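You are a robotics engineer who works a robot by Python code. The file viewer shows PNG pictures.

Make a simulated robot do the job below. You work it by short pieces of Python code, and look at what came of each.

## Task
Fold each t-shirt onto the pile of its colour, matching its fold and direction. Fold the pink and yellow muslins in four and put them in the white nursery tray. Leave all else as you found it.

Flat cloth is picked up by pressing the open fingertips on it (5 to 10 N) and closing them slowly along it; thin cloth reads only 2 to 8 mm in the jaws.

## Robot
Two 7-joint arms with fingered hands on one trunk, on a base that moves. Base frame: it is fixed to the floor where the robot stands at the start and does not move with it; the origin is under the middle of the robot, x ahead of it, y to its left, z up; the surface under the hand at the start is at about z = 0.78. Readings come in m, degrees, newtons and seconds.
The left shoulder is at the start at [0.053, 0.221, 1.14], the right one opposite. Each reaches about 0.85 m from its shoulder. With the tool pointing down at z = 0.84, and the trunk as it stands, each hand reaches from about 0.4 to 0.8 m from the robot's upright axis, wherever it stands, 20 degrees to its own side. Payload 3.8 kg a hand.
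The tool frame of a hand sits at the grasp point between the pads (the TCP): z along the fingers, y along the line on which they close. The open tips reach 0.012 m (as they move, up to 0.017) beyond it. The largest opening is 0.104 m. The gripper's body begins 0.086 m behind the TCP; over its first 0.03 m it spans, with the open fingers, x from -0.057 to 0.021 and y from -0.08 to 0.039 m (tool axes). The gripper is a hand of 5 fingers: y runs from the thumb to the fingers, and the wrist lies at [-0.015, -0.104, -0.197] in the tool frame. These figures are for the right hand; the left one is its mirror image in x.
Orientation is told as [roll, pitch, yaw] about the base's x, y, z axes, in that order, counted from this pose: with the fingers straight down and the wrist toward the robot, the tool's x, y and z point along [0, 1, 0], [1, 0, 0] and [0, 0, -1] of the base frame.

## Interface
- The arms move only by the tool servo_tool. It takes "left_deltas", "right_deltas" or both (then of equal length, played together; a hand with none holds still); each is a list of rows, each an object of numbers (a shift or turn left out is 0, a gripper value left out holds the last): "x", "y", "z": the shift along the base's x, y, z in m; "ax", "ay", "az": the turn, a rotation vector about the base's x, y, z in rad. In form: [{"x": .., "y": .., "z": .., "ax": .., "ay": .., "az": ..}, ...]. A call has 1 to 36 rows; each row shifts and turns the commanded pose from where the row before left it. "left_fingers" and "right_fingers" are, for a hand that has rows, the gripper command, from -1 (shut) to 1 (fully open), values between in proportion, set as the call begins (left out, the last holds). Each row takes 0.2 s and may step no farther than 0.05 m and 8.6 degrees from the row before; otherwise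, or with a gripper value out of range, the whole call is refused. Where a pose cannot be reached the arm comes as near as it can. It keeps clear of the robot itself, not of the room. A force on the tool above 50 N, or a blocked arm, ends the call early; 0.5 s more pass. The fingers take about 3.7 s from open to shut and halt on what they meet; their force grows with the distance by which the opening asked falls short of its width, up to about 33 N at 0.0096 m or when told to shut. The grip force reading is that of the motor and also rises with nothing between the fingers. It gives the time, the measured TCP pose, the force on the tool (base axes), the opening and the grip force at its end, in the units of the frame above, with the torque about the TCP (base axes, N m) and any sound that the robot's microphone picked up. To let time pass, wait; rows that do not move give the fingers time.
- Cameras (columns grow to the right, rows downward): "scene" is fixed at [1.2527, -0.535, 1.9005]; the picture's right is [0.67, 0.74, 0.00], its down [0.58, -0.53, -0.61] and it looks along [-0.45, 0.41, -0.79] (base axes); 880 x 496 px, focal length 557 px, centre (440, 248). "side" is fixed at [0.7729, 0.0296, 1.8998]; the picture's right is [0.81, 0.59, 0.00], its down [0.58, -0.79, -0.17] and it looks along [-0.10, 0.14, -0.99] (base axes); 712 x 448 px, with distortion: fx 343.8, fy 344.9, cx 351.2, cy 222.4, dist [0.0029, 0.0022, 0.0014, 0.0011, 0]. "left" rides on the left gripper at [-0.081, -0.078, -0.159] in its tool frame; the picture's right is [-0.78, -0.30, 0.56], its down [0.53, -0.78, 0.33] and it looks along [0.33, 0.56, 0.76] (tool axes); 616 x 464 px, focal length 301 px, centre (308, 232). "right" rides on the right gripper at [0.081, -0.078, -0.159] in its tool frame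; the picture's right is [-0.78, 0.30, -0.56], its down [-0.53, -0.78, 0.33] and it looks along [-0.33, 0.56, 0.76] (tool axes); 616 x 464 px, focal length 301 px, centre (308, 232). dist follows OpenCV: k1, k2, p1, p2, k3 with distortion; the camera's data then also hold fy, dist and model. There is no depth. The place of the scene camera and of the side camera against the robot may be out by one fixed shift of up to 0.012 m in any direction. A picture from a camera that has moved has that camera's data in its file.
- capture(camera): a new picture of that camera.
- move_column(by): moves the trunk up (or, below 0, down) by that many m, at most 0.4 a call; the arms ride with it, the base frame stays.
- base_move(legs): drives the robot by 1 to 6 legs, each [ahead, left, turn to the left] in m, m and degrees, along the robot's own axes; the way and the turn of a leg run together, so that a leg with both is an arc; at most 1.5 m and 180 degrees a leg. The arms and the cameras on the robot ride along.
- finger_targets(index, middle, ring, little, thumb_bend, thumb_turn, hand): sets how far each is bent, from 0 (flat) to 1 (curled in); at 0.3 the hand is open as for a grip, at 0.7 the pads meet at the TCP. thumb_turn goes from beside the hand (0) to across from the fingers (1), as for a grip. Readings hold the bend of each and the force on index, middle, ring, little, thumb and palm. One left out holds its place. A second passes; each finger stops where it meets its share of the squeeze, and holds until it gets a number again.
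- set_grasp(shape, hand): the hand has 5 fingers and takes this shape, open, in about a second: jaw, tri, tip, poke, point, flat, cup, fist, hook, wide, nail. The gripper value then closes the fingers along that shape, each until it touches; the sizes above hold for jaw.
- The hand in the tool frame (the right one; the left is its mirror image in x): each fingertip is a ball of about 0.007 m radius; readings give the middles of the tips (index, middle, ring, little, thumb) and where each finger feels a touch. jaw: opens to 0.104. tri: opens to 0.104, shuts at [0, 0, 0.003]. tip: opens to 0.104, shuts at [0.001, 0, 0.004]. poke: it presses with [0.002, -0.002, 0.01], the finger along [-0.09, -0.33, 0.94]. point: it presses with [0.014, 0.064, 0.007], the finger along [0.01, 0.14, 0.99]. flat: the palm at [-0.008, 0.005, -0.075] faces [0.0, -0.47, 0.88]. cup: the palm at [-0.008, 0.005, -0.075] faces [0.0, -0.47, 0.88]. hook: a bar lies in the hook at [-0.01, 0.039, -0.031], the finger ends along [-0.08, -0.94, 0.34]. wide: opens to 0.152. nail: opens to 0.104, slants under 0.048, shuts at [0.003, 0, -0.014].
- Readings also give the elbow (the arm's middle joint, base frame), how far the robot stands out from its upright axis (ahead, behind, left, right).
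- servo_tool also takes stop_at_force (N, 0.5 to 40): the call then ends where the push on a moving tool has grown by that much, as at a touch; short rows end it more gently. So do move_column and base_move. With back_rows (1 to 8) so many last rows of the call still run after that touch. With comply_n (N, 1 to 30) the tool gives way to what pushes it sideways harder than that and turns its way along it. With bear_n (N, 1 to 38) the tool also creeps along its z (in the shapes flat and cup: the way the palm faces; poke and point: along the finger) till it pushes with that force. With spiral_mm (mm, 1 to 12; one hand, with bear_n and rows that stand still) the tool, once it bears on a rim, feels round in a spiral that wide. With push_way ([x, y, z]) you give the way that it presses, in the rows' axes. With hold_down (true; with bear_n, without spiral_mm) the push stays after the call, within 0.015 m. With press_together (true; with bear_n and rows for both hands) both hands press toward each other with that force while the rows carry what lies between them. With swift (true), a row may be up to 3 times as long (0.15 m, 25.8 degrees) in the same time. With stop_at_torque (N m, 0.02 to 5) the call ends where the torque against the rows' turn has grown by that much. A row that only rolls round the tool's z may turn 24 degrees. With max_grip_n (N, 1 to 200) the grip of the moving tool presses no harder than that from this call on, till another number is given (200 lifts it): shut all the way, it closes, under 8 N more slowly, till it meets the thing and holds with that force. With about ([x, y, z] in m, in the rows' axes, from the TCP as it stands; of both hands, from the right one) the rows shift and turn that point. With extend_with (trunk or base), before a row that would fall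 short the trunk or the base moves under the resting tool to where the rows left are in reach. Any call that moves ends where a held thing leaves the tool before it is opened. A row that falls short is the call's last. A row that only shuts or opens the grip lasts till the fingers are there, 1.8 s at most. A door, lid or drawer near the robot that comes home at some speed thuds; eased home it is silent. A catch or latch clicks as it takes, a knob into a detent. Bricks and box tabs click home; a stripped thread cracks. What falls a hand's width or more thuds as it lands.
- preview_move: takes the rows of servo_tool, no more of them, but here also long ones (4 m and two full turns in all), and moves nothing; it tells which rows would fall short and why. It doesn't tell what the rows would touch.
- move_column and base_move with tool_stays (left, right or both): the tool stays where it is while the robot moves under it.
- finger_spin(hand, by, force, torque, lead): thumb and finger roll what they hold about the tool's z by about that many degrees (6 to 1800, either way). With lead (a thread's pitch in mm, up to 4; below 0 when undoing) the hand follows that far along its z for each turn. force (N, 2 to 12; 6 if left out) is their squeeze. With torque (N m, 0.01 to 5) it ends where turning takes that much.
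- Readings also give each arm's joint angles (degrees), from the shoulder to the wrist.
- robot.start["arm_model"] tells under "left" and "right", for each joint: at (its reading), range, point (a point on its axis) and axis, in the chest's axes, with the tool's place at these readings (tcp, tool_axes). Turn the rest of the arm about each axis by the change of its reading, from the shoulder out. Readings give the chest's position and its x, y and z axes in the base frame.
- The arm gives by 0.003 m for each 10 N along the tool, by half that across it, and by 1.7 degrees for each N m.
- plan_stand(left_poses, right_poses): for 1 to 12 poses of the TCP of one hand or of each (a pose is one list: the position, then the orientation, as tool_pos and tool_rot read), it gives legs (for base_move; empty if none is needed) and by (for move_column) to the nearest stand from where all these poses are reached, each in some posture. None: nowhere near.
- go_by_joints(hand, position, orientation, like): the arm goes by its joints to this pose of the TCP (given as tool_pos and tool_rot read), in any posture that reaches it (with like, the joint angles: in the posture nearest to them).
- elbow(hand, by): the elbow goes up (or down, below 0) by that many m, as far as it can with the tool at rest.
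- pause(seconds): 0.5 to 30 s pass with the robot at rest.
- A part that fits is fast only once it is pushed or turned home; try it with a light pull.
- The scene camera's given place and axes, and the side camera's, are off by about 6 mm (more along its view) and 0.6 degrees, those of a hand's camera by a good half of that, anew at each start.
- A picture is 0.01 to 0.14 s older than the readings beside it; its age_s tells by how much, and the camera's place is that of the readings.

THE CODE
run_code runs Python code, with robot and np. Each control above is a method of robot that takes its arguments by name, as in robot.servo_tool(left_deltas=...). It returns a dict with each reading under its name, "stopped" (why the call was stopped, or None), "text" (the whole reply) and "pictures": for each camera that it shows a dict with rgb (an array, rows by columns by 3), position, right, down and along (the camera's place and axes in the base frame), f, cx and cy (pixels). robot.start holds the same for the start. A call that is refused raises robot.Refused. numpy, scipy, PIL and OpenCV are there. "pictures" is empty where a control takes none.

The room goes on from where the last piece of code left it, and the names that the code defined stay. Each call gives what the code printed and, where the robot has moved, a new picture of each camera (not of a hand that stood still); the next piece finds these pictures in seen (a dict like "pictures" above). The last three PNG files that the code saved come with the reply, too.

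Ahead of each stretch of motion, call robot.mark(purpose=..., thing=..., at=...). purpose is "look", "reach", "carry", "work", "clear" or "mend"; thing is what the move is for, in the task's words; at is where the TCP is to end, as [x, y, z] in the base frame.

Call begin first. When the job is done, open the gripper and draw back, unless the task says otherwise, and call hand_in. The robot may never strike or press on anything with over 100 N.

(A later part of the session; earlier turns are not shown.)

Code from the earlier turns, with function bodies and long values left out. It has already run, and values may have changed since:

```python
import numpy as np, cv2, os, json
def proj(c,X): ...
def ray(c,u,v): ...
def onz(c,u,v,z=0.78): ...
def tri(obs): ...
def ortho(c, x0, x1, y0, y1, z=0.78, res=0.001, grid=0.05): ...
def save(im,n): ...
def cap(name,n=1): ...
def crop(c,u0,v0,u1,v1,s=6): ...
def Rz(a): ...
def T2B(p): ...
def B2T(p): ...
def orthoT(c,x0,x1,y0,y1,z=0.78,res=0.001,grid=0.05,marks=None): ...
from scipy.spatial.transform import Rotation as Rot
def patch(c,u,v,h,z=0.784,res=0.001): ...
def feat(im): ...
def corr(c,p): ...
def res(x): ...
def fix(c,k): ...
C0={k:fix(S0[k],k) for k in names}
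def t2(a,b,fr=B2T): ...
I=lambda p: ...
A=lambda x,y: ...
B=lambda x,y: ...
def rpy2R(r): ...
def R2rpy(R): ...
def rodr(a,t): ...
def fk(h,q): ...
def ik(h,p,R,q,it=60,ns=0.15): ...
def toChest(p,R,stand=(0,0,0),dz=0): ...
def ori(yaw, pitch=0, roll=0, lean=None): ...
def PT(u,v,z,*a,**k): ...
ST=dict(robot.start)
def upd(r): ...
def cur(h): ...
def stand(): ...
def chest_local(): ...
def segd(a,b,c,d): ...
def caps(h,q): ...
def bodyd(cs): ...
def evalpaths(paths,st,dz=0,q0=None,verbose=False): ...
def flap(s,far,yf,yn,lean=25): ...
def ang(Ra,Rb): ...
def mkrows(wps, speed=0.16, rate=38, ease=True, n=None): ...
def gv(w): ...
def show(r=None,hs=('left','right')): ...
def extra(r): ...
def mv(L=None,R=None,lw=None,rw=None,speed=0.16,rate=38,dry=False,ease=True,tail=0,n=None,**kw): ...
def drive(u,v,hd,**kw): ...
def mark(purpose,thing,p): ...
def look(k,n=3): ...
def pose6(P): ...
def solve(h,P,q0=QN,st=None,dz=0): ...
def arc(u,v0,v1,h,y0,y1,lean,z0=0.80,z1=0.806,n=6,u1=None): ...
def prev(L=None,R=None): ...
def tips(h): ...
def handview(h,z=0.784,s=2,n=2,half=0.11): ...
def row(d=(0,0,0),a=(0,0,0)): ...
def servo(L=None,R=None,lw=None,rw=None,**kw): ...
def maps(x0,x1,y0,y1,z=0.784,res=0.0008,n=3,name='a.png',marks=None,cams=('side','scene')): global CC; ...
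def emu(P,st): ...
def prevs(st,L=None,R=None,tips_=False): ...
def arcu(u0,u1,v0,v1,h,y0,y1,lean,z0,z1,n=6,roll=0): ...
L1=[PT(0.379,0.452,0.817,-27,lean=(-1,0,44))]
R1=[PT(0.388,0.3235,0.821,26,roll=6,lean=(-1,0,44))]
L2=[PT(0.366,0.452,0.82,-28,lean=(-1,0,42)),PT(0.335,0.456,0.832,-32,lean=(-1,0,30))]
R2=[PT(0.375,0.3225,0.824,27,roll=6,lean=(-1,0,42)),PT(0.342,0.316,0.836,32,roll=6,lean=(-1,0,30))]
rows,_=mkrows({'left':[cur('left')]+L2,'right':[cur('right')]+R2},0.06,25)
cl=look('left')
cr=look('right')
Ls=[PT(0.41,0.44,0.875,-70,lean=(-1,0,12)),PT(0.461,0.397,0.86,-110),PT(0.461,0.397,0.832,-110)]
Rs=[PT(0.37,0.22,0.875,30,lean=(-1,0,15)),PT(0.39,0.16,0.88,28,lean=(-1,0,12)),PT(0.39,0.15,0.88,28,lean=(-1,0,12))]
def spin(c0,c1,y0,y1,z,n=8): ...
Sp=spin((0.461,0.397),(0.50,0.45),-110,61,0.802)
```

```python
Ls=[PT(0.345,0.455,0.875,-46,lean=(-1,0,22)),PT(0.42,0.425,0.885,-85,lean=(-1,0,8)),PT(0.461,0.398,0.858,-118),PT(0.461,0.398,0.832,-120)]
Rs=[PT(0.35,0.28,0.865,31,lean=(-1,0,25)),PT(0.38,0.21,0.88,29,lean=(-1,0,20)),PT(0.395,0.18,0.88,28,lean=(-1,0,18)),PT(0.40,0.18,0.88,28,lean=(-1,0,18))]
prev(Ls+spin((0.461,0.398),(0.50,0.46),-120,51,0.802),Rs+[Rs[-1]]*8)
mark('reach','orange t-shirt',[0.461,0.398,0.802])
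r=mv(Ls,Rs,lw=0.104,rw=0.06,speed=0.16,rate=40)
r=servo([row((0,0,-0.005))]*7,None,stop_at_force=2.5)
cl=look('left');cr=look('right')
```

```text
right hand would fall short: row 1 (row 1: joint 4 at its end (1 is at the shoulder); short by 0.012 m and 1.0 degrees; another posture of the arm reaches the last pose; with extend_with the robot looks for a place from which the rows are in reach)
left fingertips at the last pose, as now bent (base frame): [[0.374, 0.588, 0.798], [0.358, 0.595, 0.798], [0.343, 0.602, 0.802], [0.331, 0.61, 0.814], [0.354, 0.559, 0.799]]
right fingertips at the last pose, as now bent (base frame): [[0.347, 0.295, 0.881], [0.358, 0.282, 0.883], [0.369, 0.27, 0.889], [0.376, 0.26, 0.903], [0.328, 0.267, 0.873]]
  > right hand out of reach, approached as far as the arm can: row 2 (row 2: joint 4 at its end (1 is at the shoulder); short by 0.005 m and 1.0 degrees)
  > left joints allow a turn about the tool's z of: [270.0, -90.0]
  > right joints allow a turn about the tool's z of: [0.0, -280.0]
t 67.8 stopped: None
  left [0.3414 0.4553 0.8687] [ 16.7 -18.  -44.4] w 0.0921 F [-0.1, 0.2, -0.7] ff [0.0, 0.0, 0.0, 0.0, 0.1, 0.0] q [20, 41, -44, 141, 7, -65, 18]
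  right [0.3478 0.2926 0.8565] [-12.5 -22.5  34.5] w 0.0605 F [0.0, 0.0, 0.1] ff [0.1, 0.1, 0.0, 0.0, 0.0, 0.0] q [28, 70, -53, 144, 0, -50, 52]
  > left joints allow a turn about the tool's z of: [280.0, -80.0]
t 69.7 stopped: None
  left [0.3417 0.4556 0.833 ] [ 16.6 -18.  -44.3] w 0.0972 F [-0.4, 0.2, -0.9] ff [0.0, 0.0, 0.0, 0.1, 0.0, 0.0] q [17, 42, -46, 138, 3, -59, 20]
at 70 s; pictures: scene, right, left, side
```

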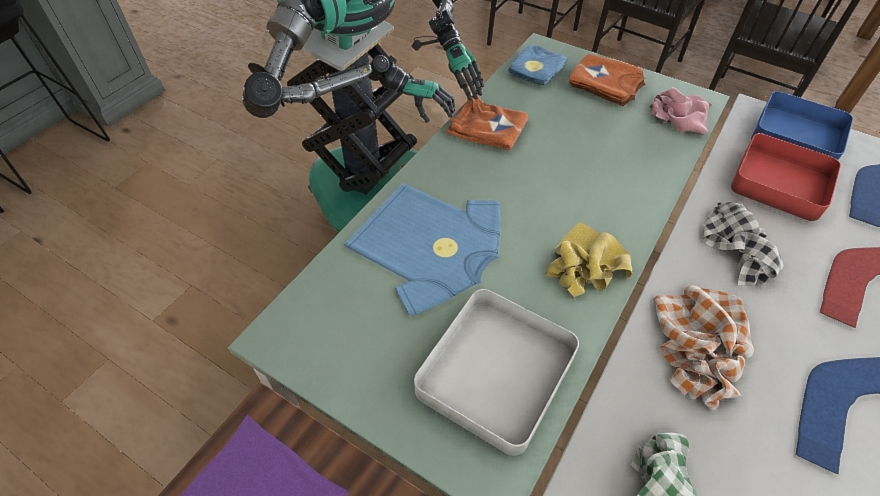

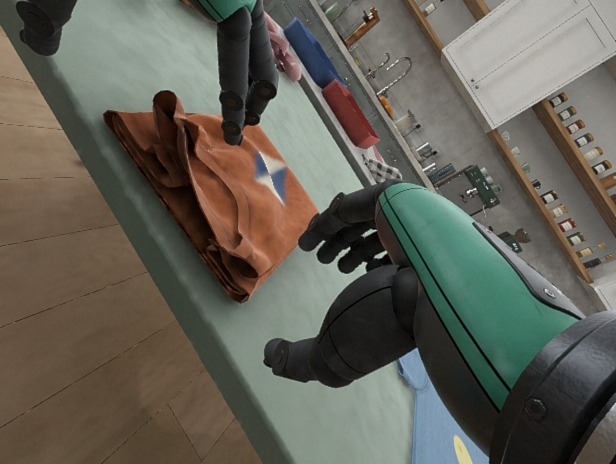

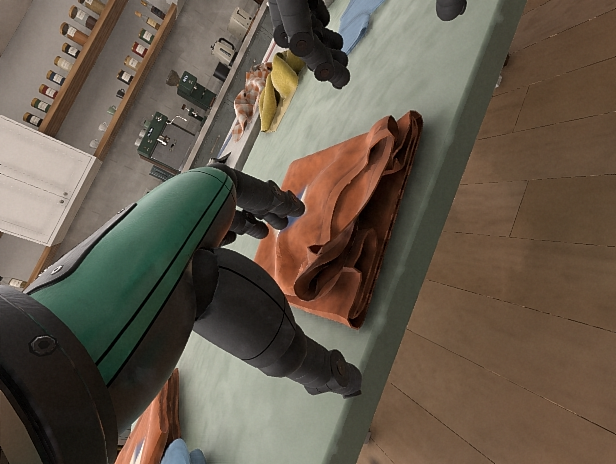

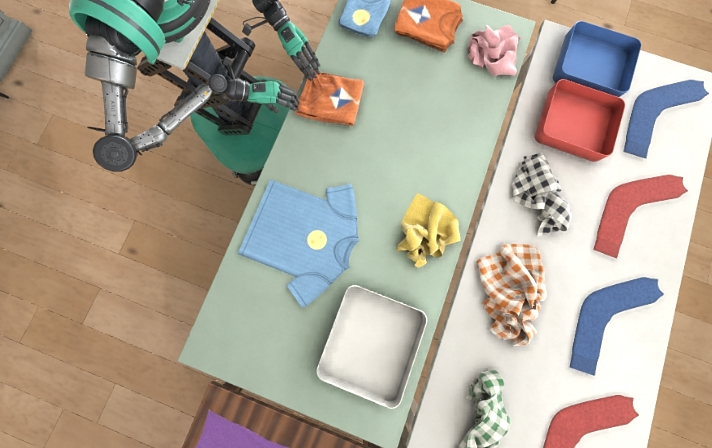

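```python
class Stop(Exception): pass
def mv(L=None,R=None,lw=None,rw=None,speed=0.16,rate=38,dry=False,ease=True,head=0,tail=0,n=None,tol=0.012,**kw):
    wps={}
    if L is not None: wps['left']=[cur('left')]+list(L)
    if R is not None: wps['right']=[cur('right')]+list(R)
    rows,poses=mkrows(wps,speed,rate,ease,n)
    for h in rows: rows[h]=[{'x':0.0}]*head+rows[h]+[{'x':0.0}]*tail
    N=len(next(iter(rows.values())))
    if N<=36: t=robot.preview_move(**{h+'_deltas':r for h,r in rows.items()})['text']
    else:
        k=int(np.ceil(N/34));a={}
        for h,ps in poses.items():
            w=ps[::k]+[ps[-1]];a[h+'_deltas']=[row(b[0]-a_[0],Rot.from_matrix(b[1]@a_[1].T).as_rotvec()) for a_,b in zip(w[:-1],w[1:])]
        t=robot.preview_move(**a)['text']
    ok='every row is in reach' in t
    if dry or not ok:
        print('rows',N,'\n'.join(l for l in t.split('\n') if 'fingertips' not in l))
        if dry: return ok
        raise Stop('not in reach, nothing moved')
    for i in range(0,N,36):
        a={h+'_deltas':r[i:i+36] for h,r in rows.items()}
        if lw is not None: a['left_fingers']=gv(lw)
        if rw is not None: a['right_fingers']=gv(rw)
        r=upd(robot.servo_tool(**a,**kw));extra(r)
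        if r['stopped'] or 'out of reach' in r['text']: break
    show(r,list(wps))
    for h,w in wps.items():
        if np.linalg.norm(cur(h)[0]-w[-1][0])>tol or ang(cur(h)[1],w[-1][1])>4: raise Stop(h+' ended off its aim')
    return r
def extra(r):
    for l in r['text'].split('\n'):
        if not any(l.startswith(k) for k in['left_','right_','time_s','trunk travel','robot x','stands out','chest ']) and 'joints allow' not in l: print('  >',l)
Ls=[PT(0.36,0.45,0.865,-56,lean=(-1,0,18)),PT(0.425,0.422,0.875,-88,lean=(-1,0,7)),PT(0.461,0.398,0.852,-118),PT(0.461,0.398,0.832,-120)]
Rs=[PT(0.365,0.26,0.86,31,lean=(-1,0,22)),PT(0.40,0.20,0.875,29,lean=(-1,0,20)),PT(0.415,0.18,0.88,28,lean=(-1,0,18)),PT(0.42,0.18,0.88,28,lean=(-1,0,18))]
r=mv(Ls,Rs,speed=0.16,rate=40)
r=servo([row((0,0,-0.005))]*7,None,stop_at_force=2.5)
```

```text
t 75.3 stopped: None
  left [0.4612 0.3976 0.8324] [-1.000e-01 -1.000e-01 -1.199e+02] w 0.0972 F [0.2, 0.3, 0.0] ff [0.0, 0.1, 0.0, 0.1, 0.1, 0.0] q [70, 9, -55, 56, 87, -91, -82]
  right [0.4204 0.1797 0.8806] [ -8.7 -16.1  29.2] w 0.061 F [-0.1, -0.1, 0.0] ff [0.0, 0.1, 0.0, 0.0, 0.0, 0.1] q [38, 83, -46, 130, 38, -36, 36]
  > stopped in row 7 (left hand): the force on the tool changed by as much as was asked; the commanded pose now lies on the row's line, as far along as the tool got
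t 77.6 stopped: stopped in row 7 (left hand): the force on the tool changed by as much as was asked; the commanded pose now lies on the row's line, as far along as the tool got
  left [0.4611 0.3978 0.7996] [-1.0e-01 -2.0e-01 -1.2e+02] w 0.0974 F [-0.1, 0.0, 2.1] ff [0.0, 0.1, 0.0, 0.0, 0.1, 0.1] q [68, 8, -55, 53, 85, -89, -85]
at 78 s; pictures: scene, right, left, side
```

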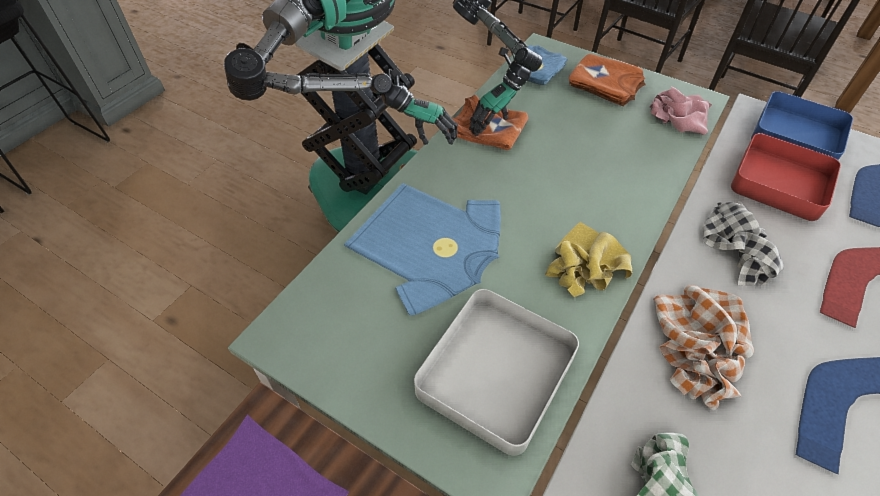

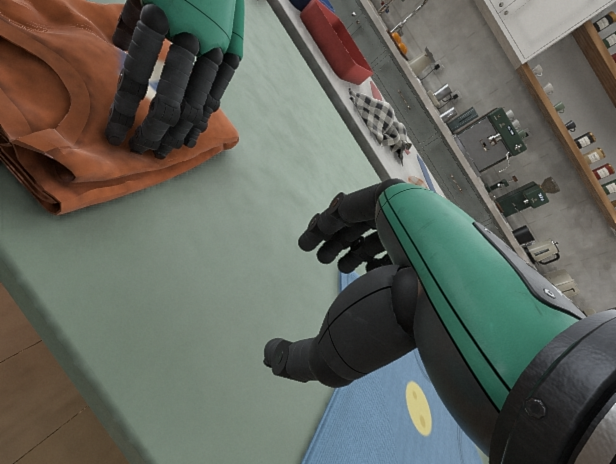

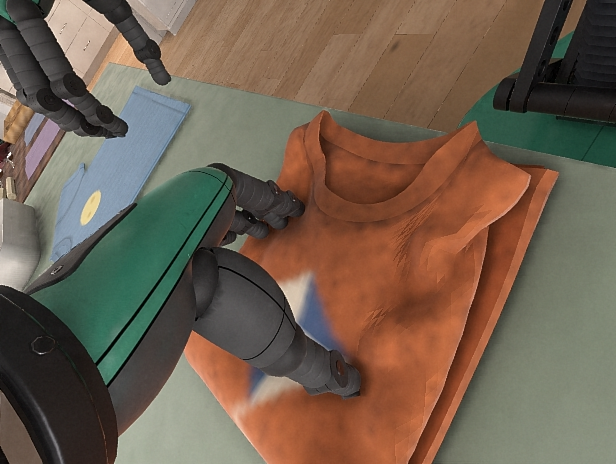

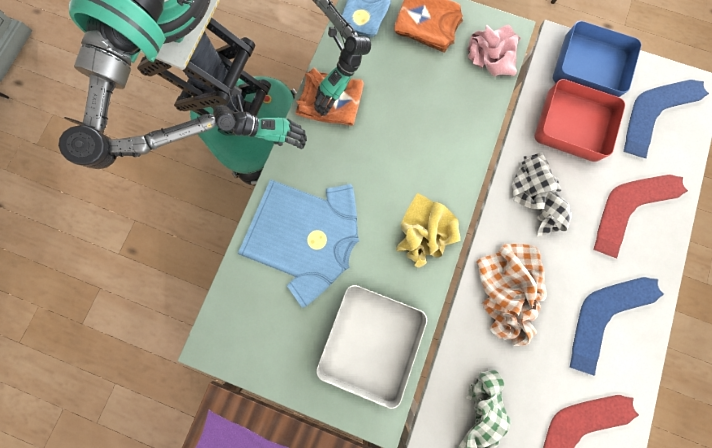

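```python
np.set_printoptions(suppress=True)
Sp=spin((0.461,0.398),(0.50,0.46),-120,51,0.7996,n=9)
mark('work','orange t-shirt',Sp[-1])
r=mv(Sp[:3],None,rate=36,bear_n=3)
maps(0.28,0.7,0.2,0.6,res=0.0006,z=0.795)
```

```text
t 80.4 stopped: None
  left [0.4866 0.418  0.7988] [ -0.1  -0.2 -63.2] w 0.0941 F [-0.1, -0.3, 2.5] ff [0.0, 0.1, 0.1, 0.1, 0.0, 0.1] q [55, 22, -51, 83, 61, -65, -23]
at 81 s; pictures: scene, left, side, a.png
```

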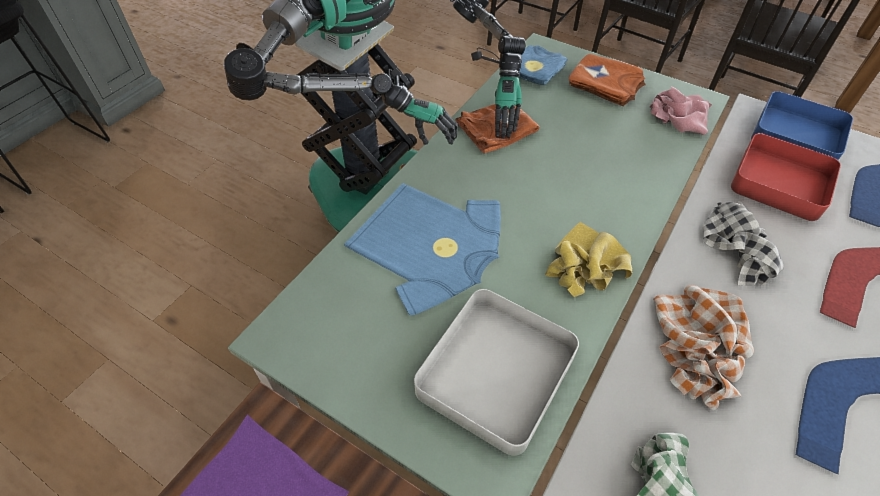

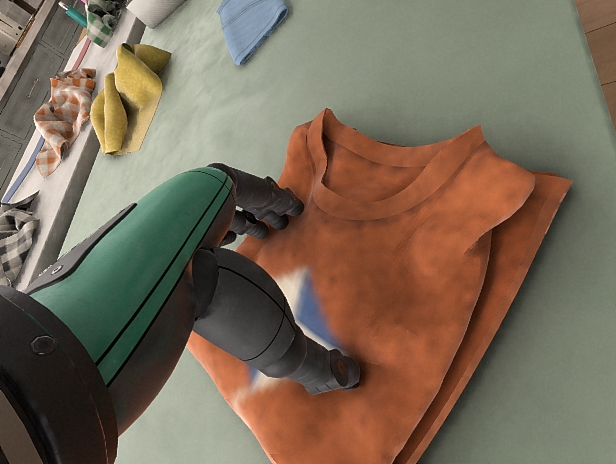

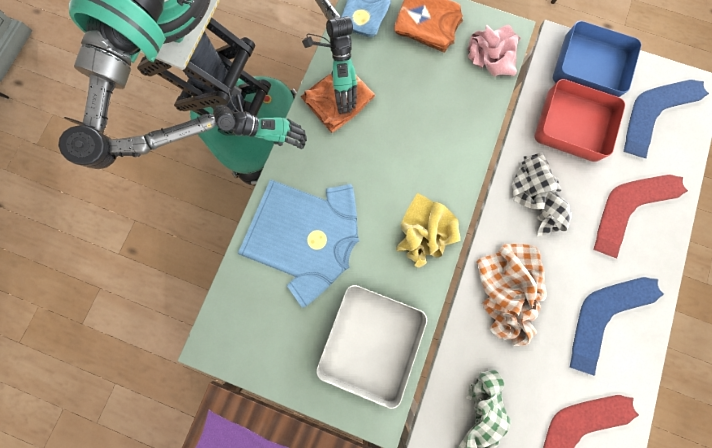

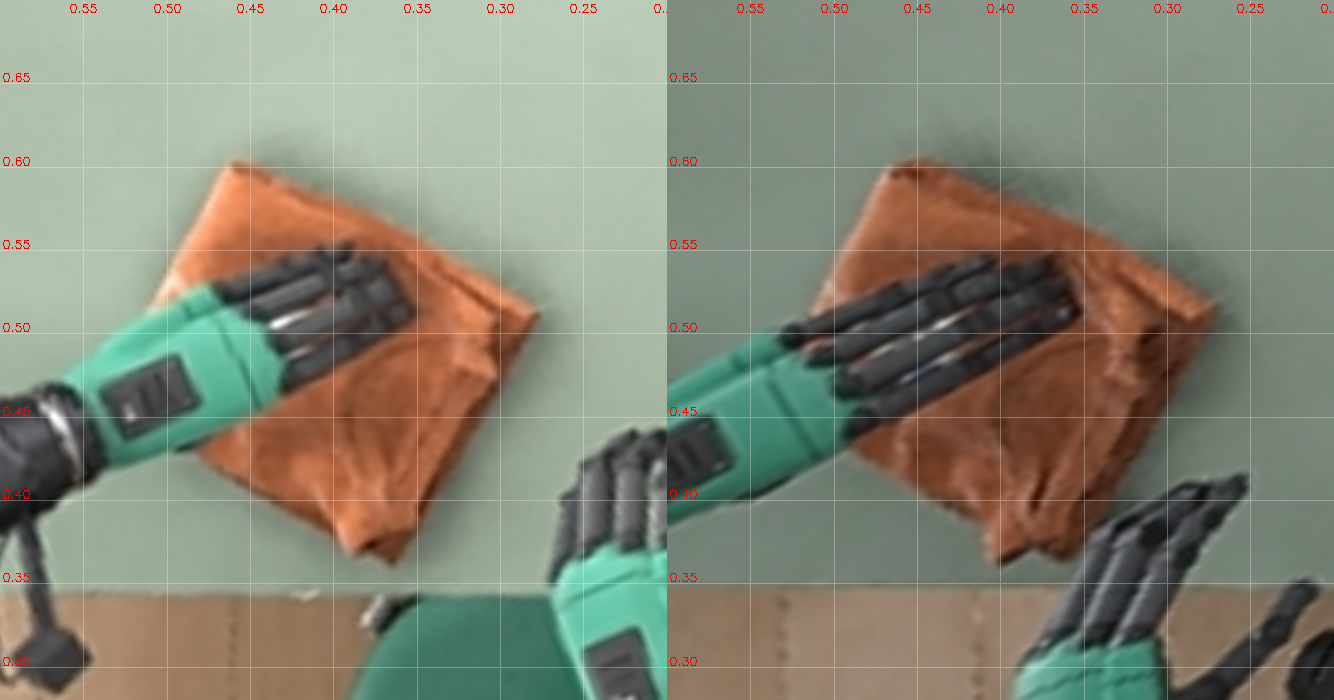

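```python
show()
mark('work','orange t-shirt',Sp[-1])
r=mv(Sp[3:],None,rate=36,bear_n=3)
maps(0.28,0.7,0.25,0.65,res=0.0006,z=0.795)
```

```text
left [0.4866 0.418  0.7988] [ -0.1  -0.2 -63.2] w 0.0941 F [-0.1, -0.3, 2.5] ff [0.0, 0.1, 0.1, 0.1, 0.0, 0.1] q [55, 22, -51, 83, 61, -65, -23]
  right [0.4203 0.1797 0.8803] [ -8.7 -16.1  29.2] w 0.061 F [0.0, -0.1, 0.2] ff [0.0, 0.0, 0.0, 0.0, 0.0, 0.1] q [38, 83, -46, 130, 38, -36, 36]
t 85.4 stopped: None
  left [0.5002 0.4608 0.7989] [-0.1  0.2 51. ] w 0.0918 F [0.1, 0.0, 2.1] ff [0.0, 0.1, 0.0, 0.0, 0.0, 0.0] q [49, 0, -46, 77, -10, -107, 86]
at 86 s; pictures: scene, left, side, a.png
```

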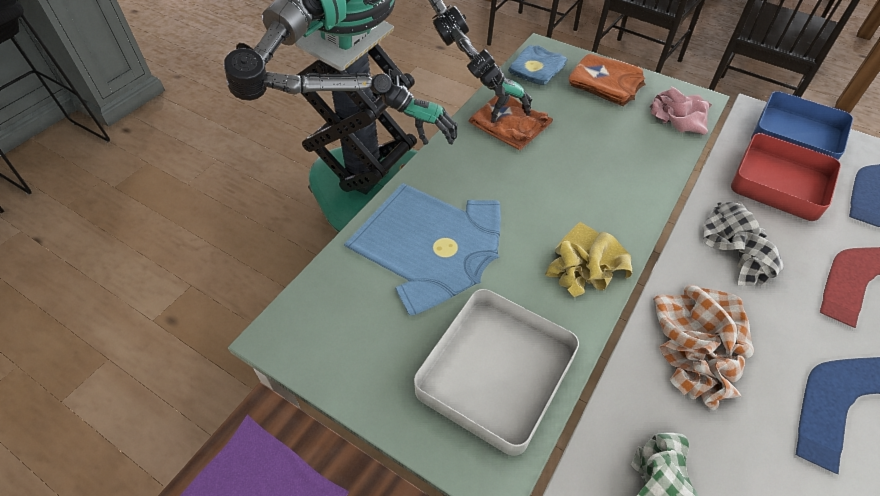

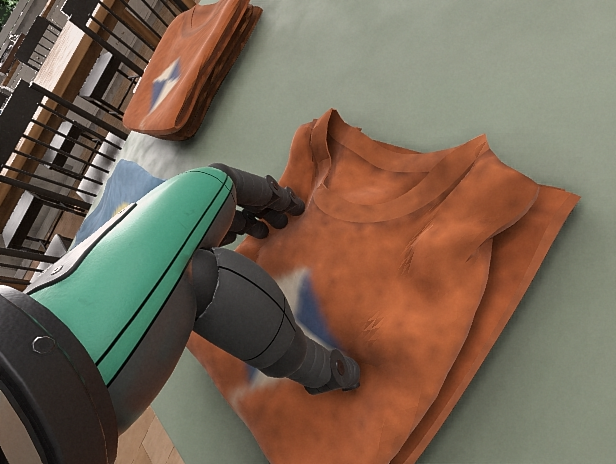

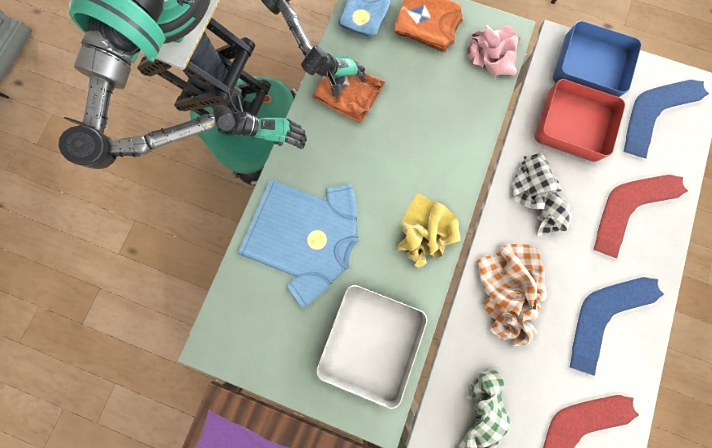

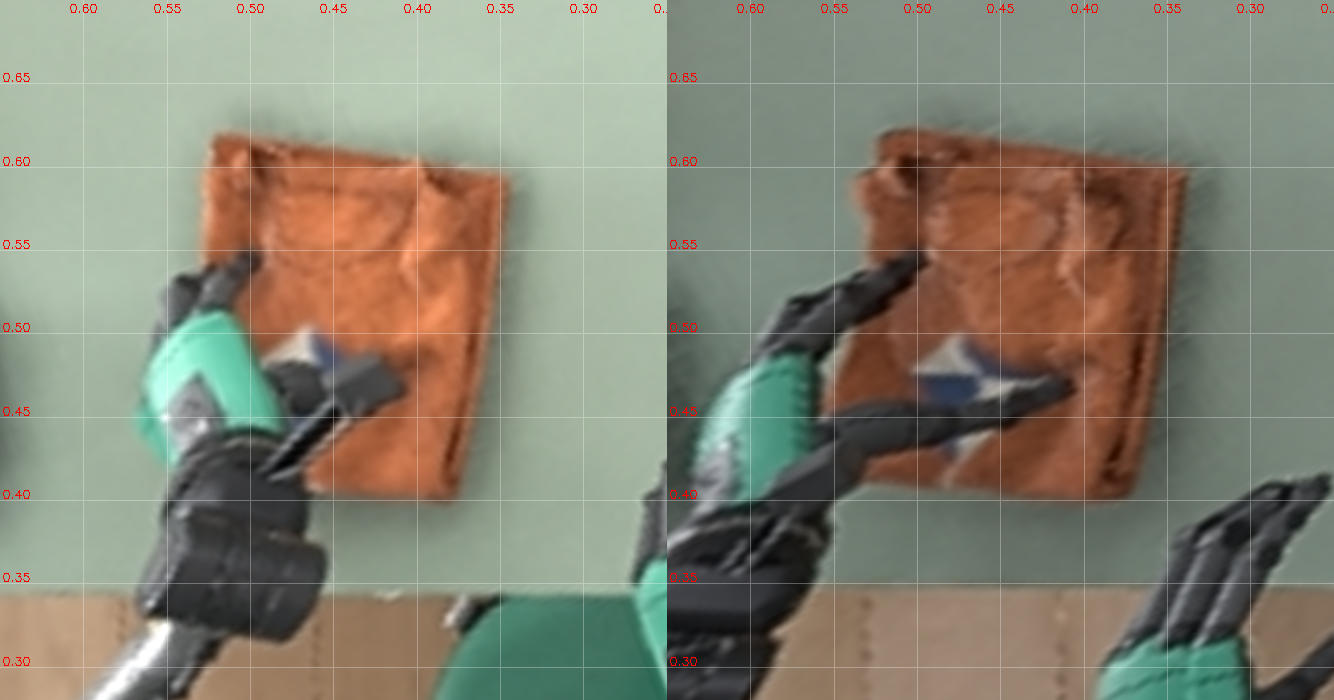

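```python
for p in [(548,37),(575,32),(596,52),(620,40),(660,72),(712,90),(520,14),(489,45),(520,12)]: print(p,B2T(onz(C0['scene'],*p,0.0)).round(2))
def crease_pose(mid,ax,side,fwd,z,pitch,yawin=20,half=0.058):
    a=np.array([np.cos(np.radians(ax)),np.sin(np.radians(ax))]);b=np.array([-a[1],a[0]])
    p=np.array(mid)+a*fwd+b*side*half
    return PT(p[0],p[1],z,ax-side*yawin,pitch=pitch)
mid=(0.410,0.461);ax=-7
for st in [(-0.03,0.72,0),(-0.03,0.65,8)]:
    W={s:[crease_pose((0.50,0.805),0,s,0,1.0,35),crease_pose((0.77,0.805),0,s,0,1.05,35),crease_pose((0.68,0.805),0,s,0,0.93,38),crease_pose((0.60,0.805),0,s,0,0.84,45)] for s in(1,-1)}
    prevs(st,W[1],W[-1])
save(crop(look('scene',3),440,0,760,130,5),'a.png')
```

```text
(548, 37) [-0.06  2.21  0.  ]
(575, 32) [0.06 2.35 0.  ]
(596, 52) [0.26 2.22 0.  ]
(620, 40) [0.33 2.42 0.  ]
(660, 72) [0.65 2.22 0.  ]
(712, 90) [0.95 2.21 0.  ]
(520, 14) [-0.33  2.36  0.  ]
(489, 45) [-0.33  1.94  0.  ]
(520, 12) [-0.35  2.39  0.  ]
(-0.03, 0.72, 0) every row is in reach
(-0.03, 0.65, 8) every row is in reach
at 90 s; pictures: scene, side, a.png
```

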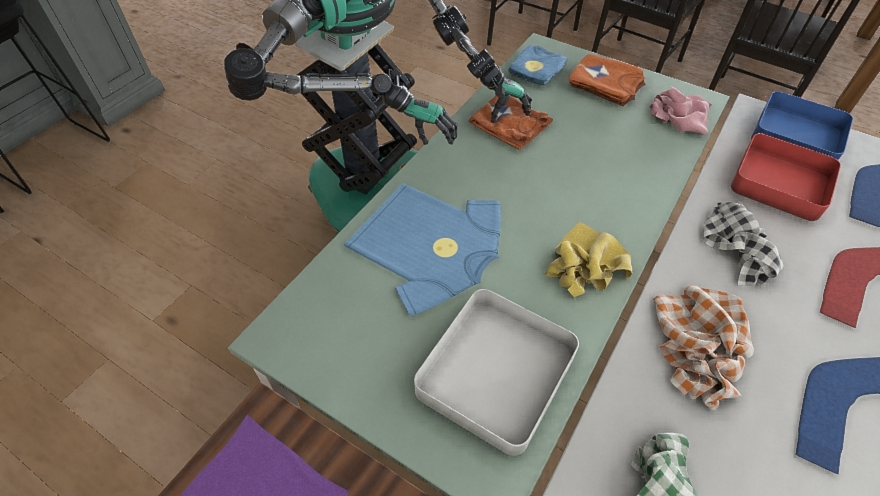

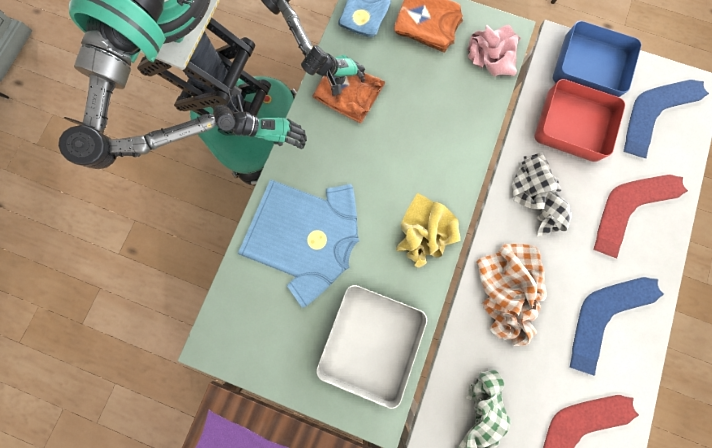

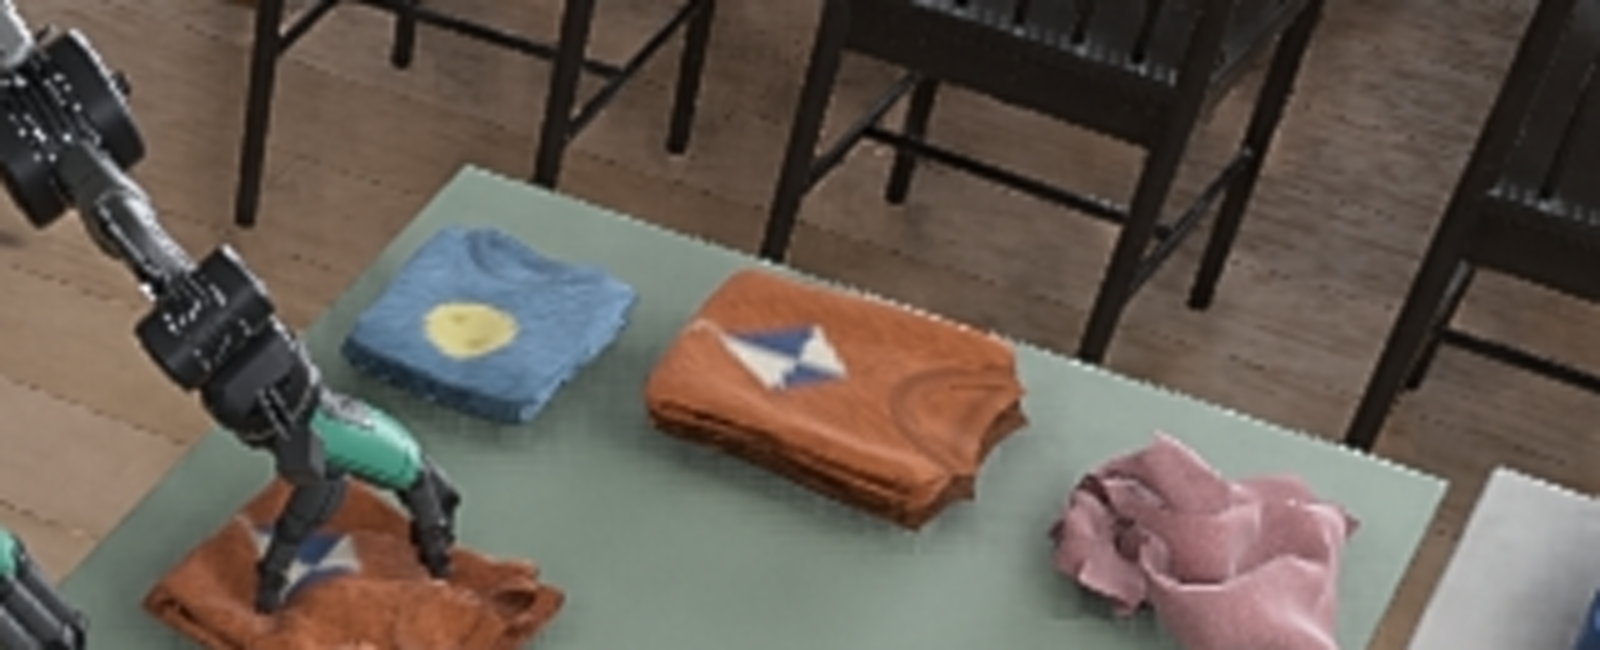

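```python
Lg=[PT(0.50,0.462,0.84,48),PT(0.46,0.51,0.86,10,pitch=12),crease_pose(mid,ax,1,0.013,0.845,25,half=0.056),crease_pose(mid,ax,1,0.014,0.822,25,half=0.056)]
Rg=[PT(0.422,0.20,0.878,27,pitch=19),PT(0.425,0.29,0.87,20,pitch=22),crease_pose(mid,ax,-1,0.013,0.848,25,half=0.058),crease_pose(mid,ax,-1,0.014,0.825,25,half=0.058)]
mark('clear','orange t-shirt',Lg[0])
r=mv(Lg[:1],Rg[:1],speed=0.12)
mark('reach','orange t-shirt',Lg[-1])
r=mv(Lg[1:],Rg[1:],lw=0.05,rw=0.05,speed=0.16,rate=40)
maps(0.28,0.7,0.25,0.65,res=0.0006,z=0.795)
cl,a=handview('left');cr,b=handview('right')
save(np.hstack([a[150:850,300:1200],b[150:850,30:930]]),'b.png')
```

```text
t 90.9 stopped: None
  left [0.4996 0.462  0.8386] [ 0.   0.1 48.3] w 0.1039 F [-0.1, 0.2, -0.1] ff [0.0, 0.0, 0.1, 0.0, 0.0, 0.1] q [51, 1, -44, 82, -9, -111, 81]
  right [0.4225 0.1999 0.8782] [ -0.2 -18.9  27.1] w 0.061 F [-0.2, -0.1, 0.0] ff [0.0, 0.0, 0.0, 0.0, 0.0, 0.1] q [37, 81, -46, 128, 42, -30, 37]
t 93.8 stopped: None
  left [0.4302 0.5152 0.8221] [  0.4 -25.  -27.4] w 0.0493 F [-0.3, 0.1, -0.9] ff [0.0, 0.0, 0.1, 0.0, 0.0, 0.1] q [27, 54, -46, 123, 11, -39, 44]
  right [0.4163 0.4017 0.8247] [  0.1 -25.   13. ] w 0.0501 F [-0.2, -0.1, 0.3] ff [0.0, 0.1, 0.0, 0.0, 0.0, 0.0] q [33, 33, -59, 122, -13, -66, 60]
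at 96 s; pictures: scene, right, left, side, a.png, b.png
```

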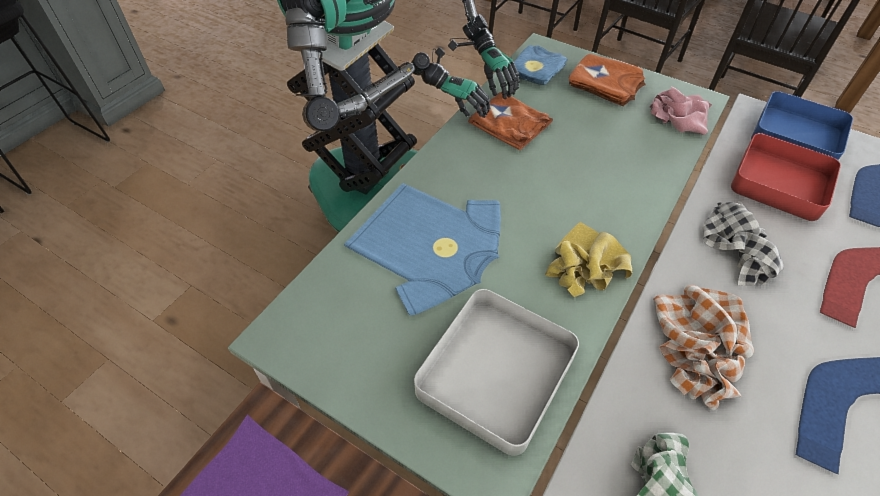

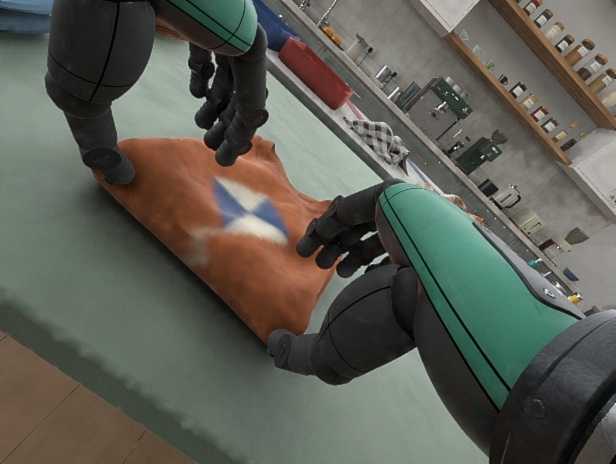

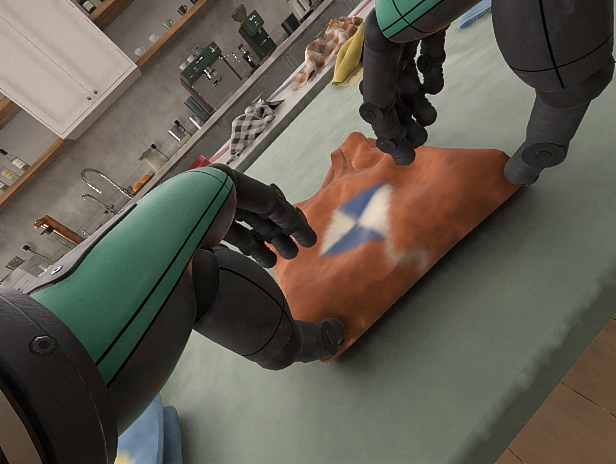

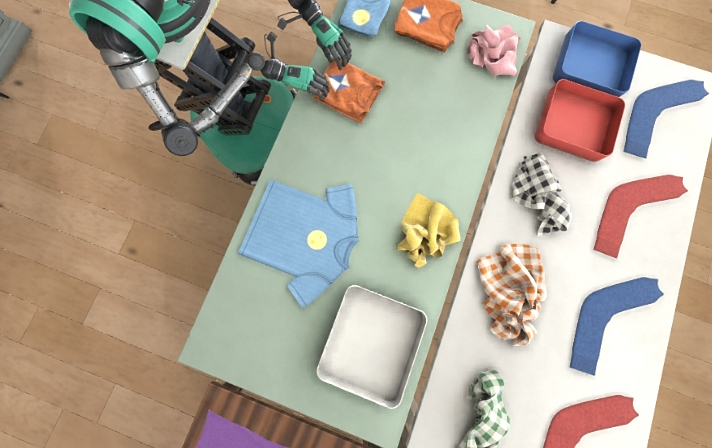

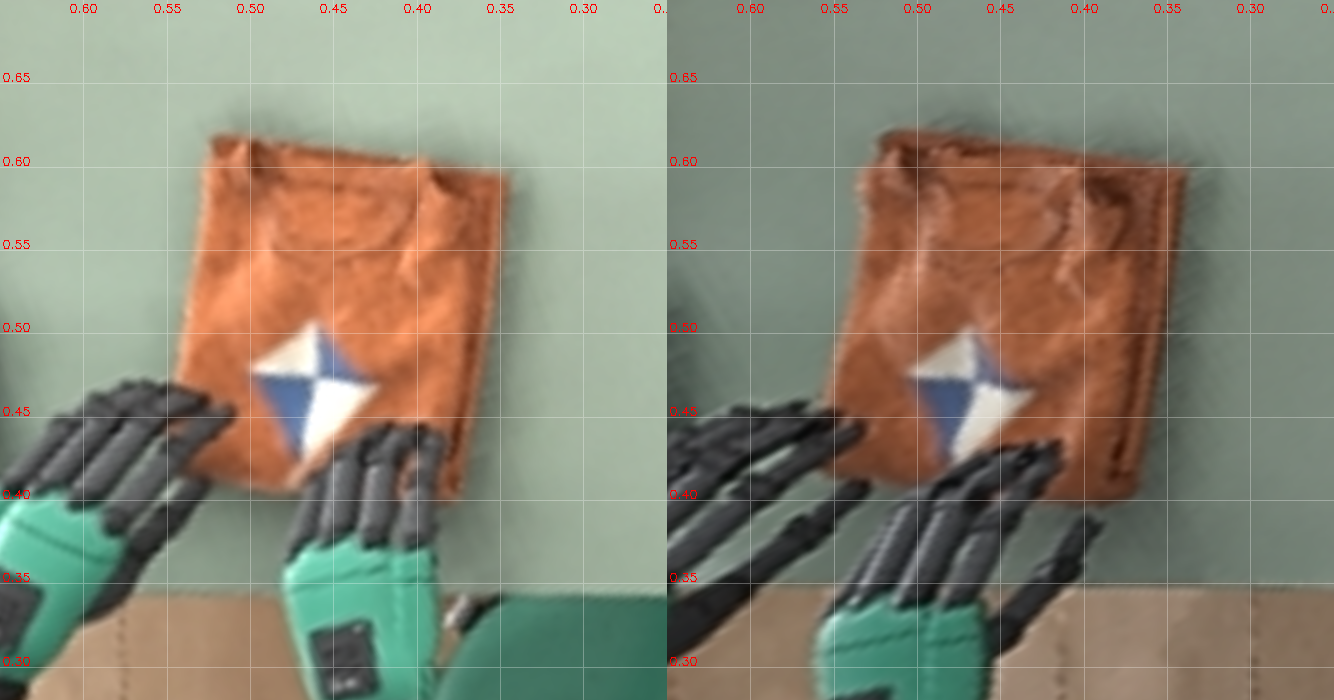

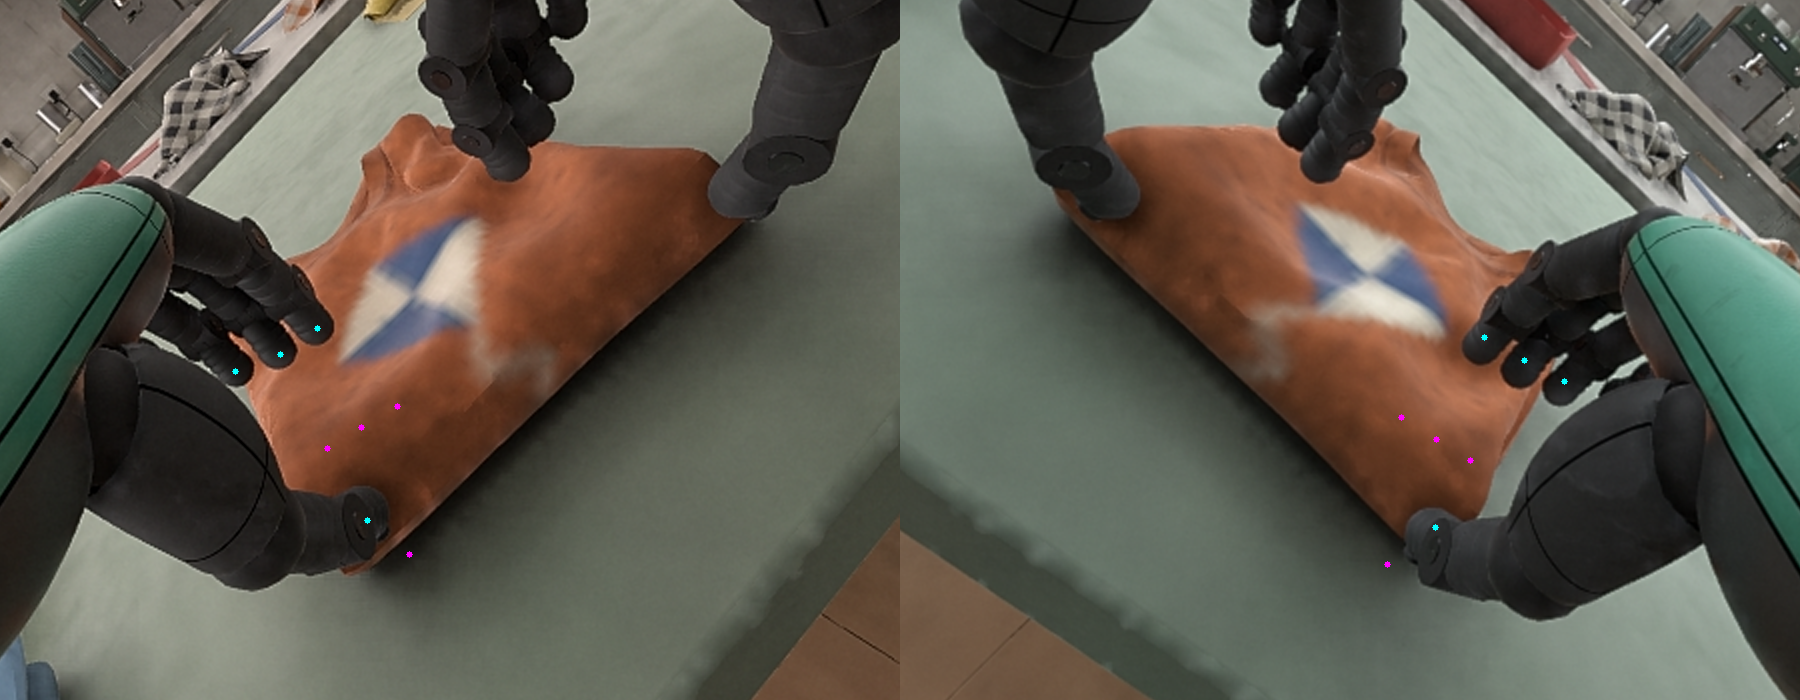

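```python
mark('reach','orange t-shirt',[0.445,0.51,0.795])
r=servo([row((-0.004,0,-0.008)),row((-0.001,0,-0.007)),row(),row()],[row((-0.001,0,-0.008)),row((0,0,-0.007)),row(),row()],bear_n=3)
def fwd(h):
    y=cur(h)[1][:,1]*[1,1,0];return y/np.linalg.norm(y)
def scoop(h,adv,drop,n=9): return [row(fwd(h)*adv/n+np.array([0,0,-drop/n]))]*n+[row()]*1
r=servo(scoop('left',0.017,0.0105),scoop('right',0.015,0.0105),lw=0,rw=0,bear_n=4)
print(ST['left_gripper_force'],ST['right_gripper_force'])
cl=look('left');cr=look('right')
save(np.hstack([crop(cl,200,60,520,400,3),crop(cr,100,60,420,400,3)]),'b.png')
```

```text
t 97.0 stopped: None
  left [0.4261 0.5142 0.8045] [  0.3 -24.9 -27.4] w 0.0484 F [-1.9, 0.7, 4.0] ff [0.1, 0.0, 0.0, 0.0, 4.5, 0.0] q [25, 53, -46, 122, 9, -37, 44]
  right [0.4154 0.4025 0.8094] [  0.2 -25.   13.1] w 0.0493 F [-0.1, -0.6, 3.9] ff [0.0, 0.0, 0.0, 0.0, 3.6, 0.0] q [31, 33, -60, 120, -15, -64, 61]
t 99.6 stopped: None
  left [0.4404 0.5065 0.7995] [  0.4 -25.2 -27.4] w 0.0 F [-0.4, -0.4, 4.1] ff [0.1, 0.0, 0.1, 0.1, 0.0, 0.0] q [27, 50, -47, 118, 9, -36, 43]
  right [0.4292 0.4052 0.8042] [  0.2 -25.3  13.1] w 0.0 F [0.6, 1.0, 3.7] ff [0.0, 0.1, 0.1, 0.0, 0.0, 0.0] q [32, 32, -60, 117, -15, -63, 61]
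33.0 33.0
at 100 s; pictures: scene, right, left, side, b.png
```

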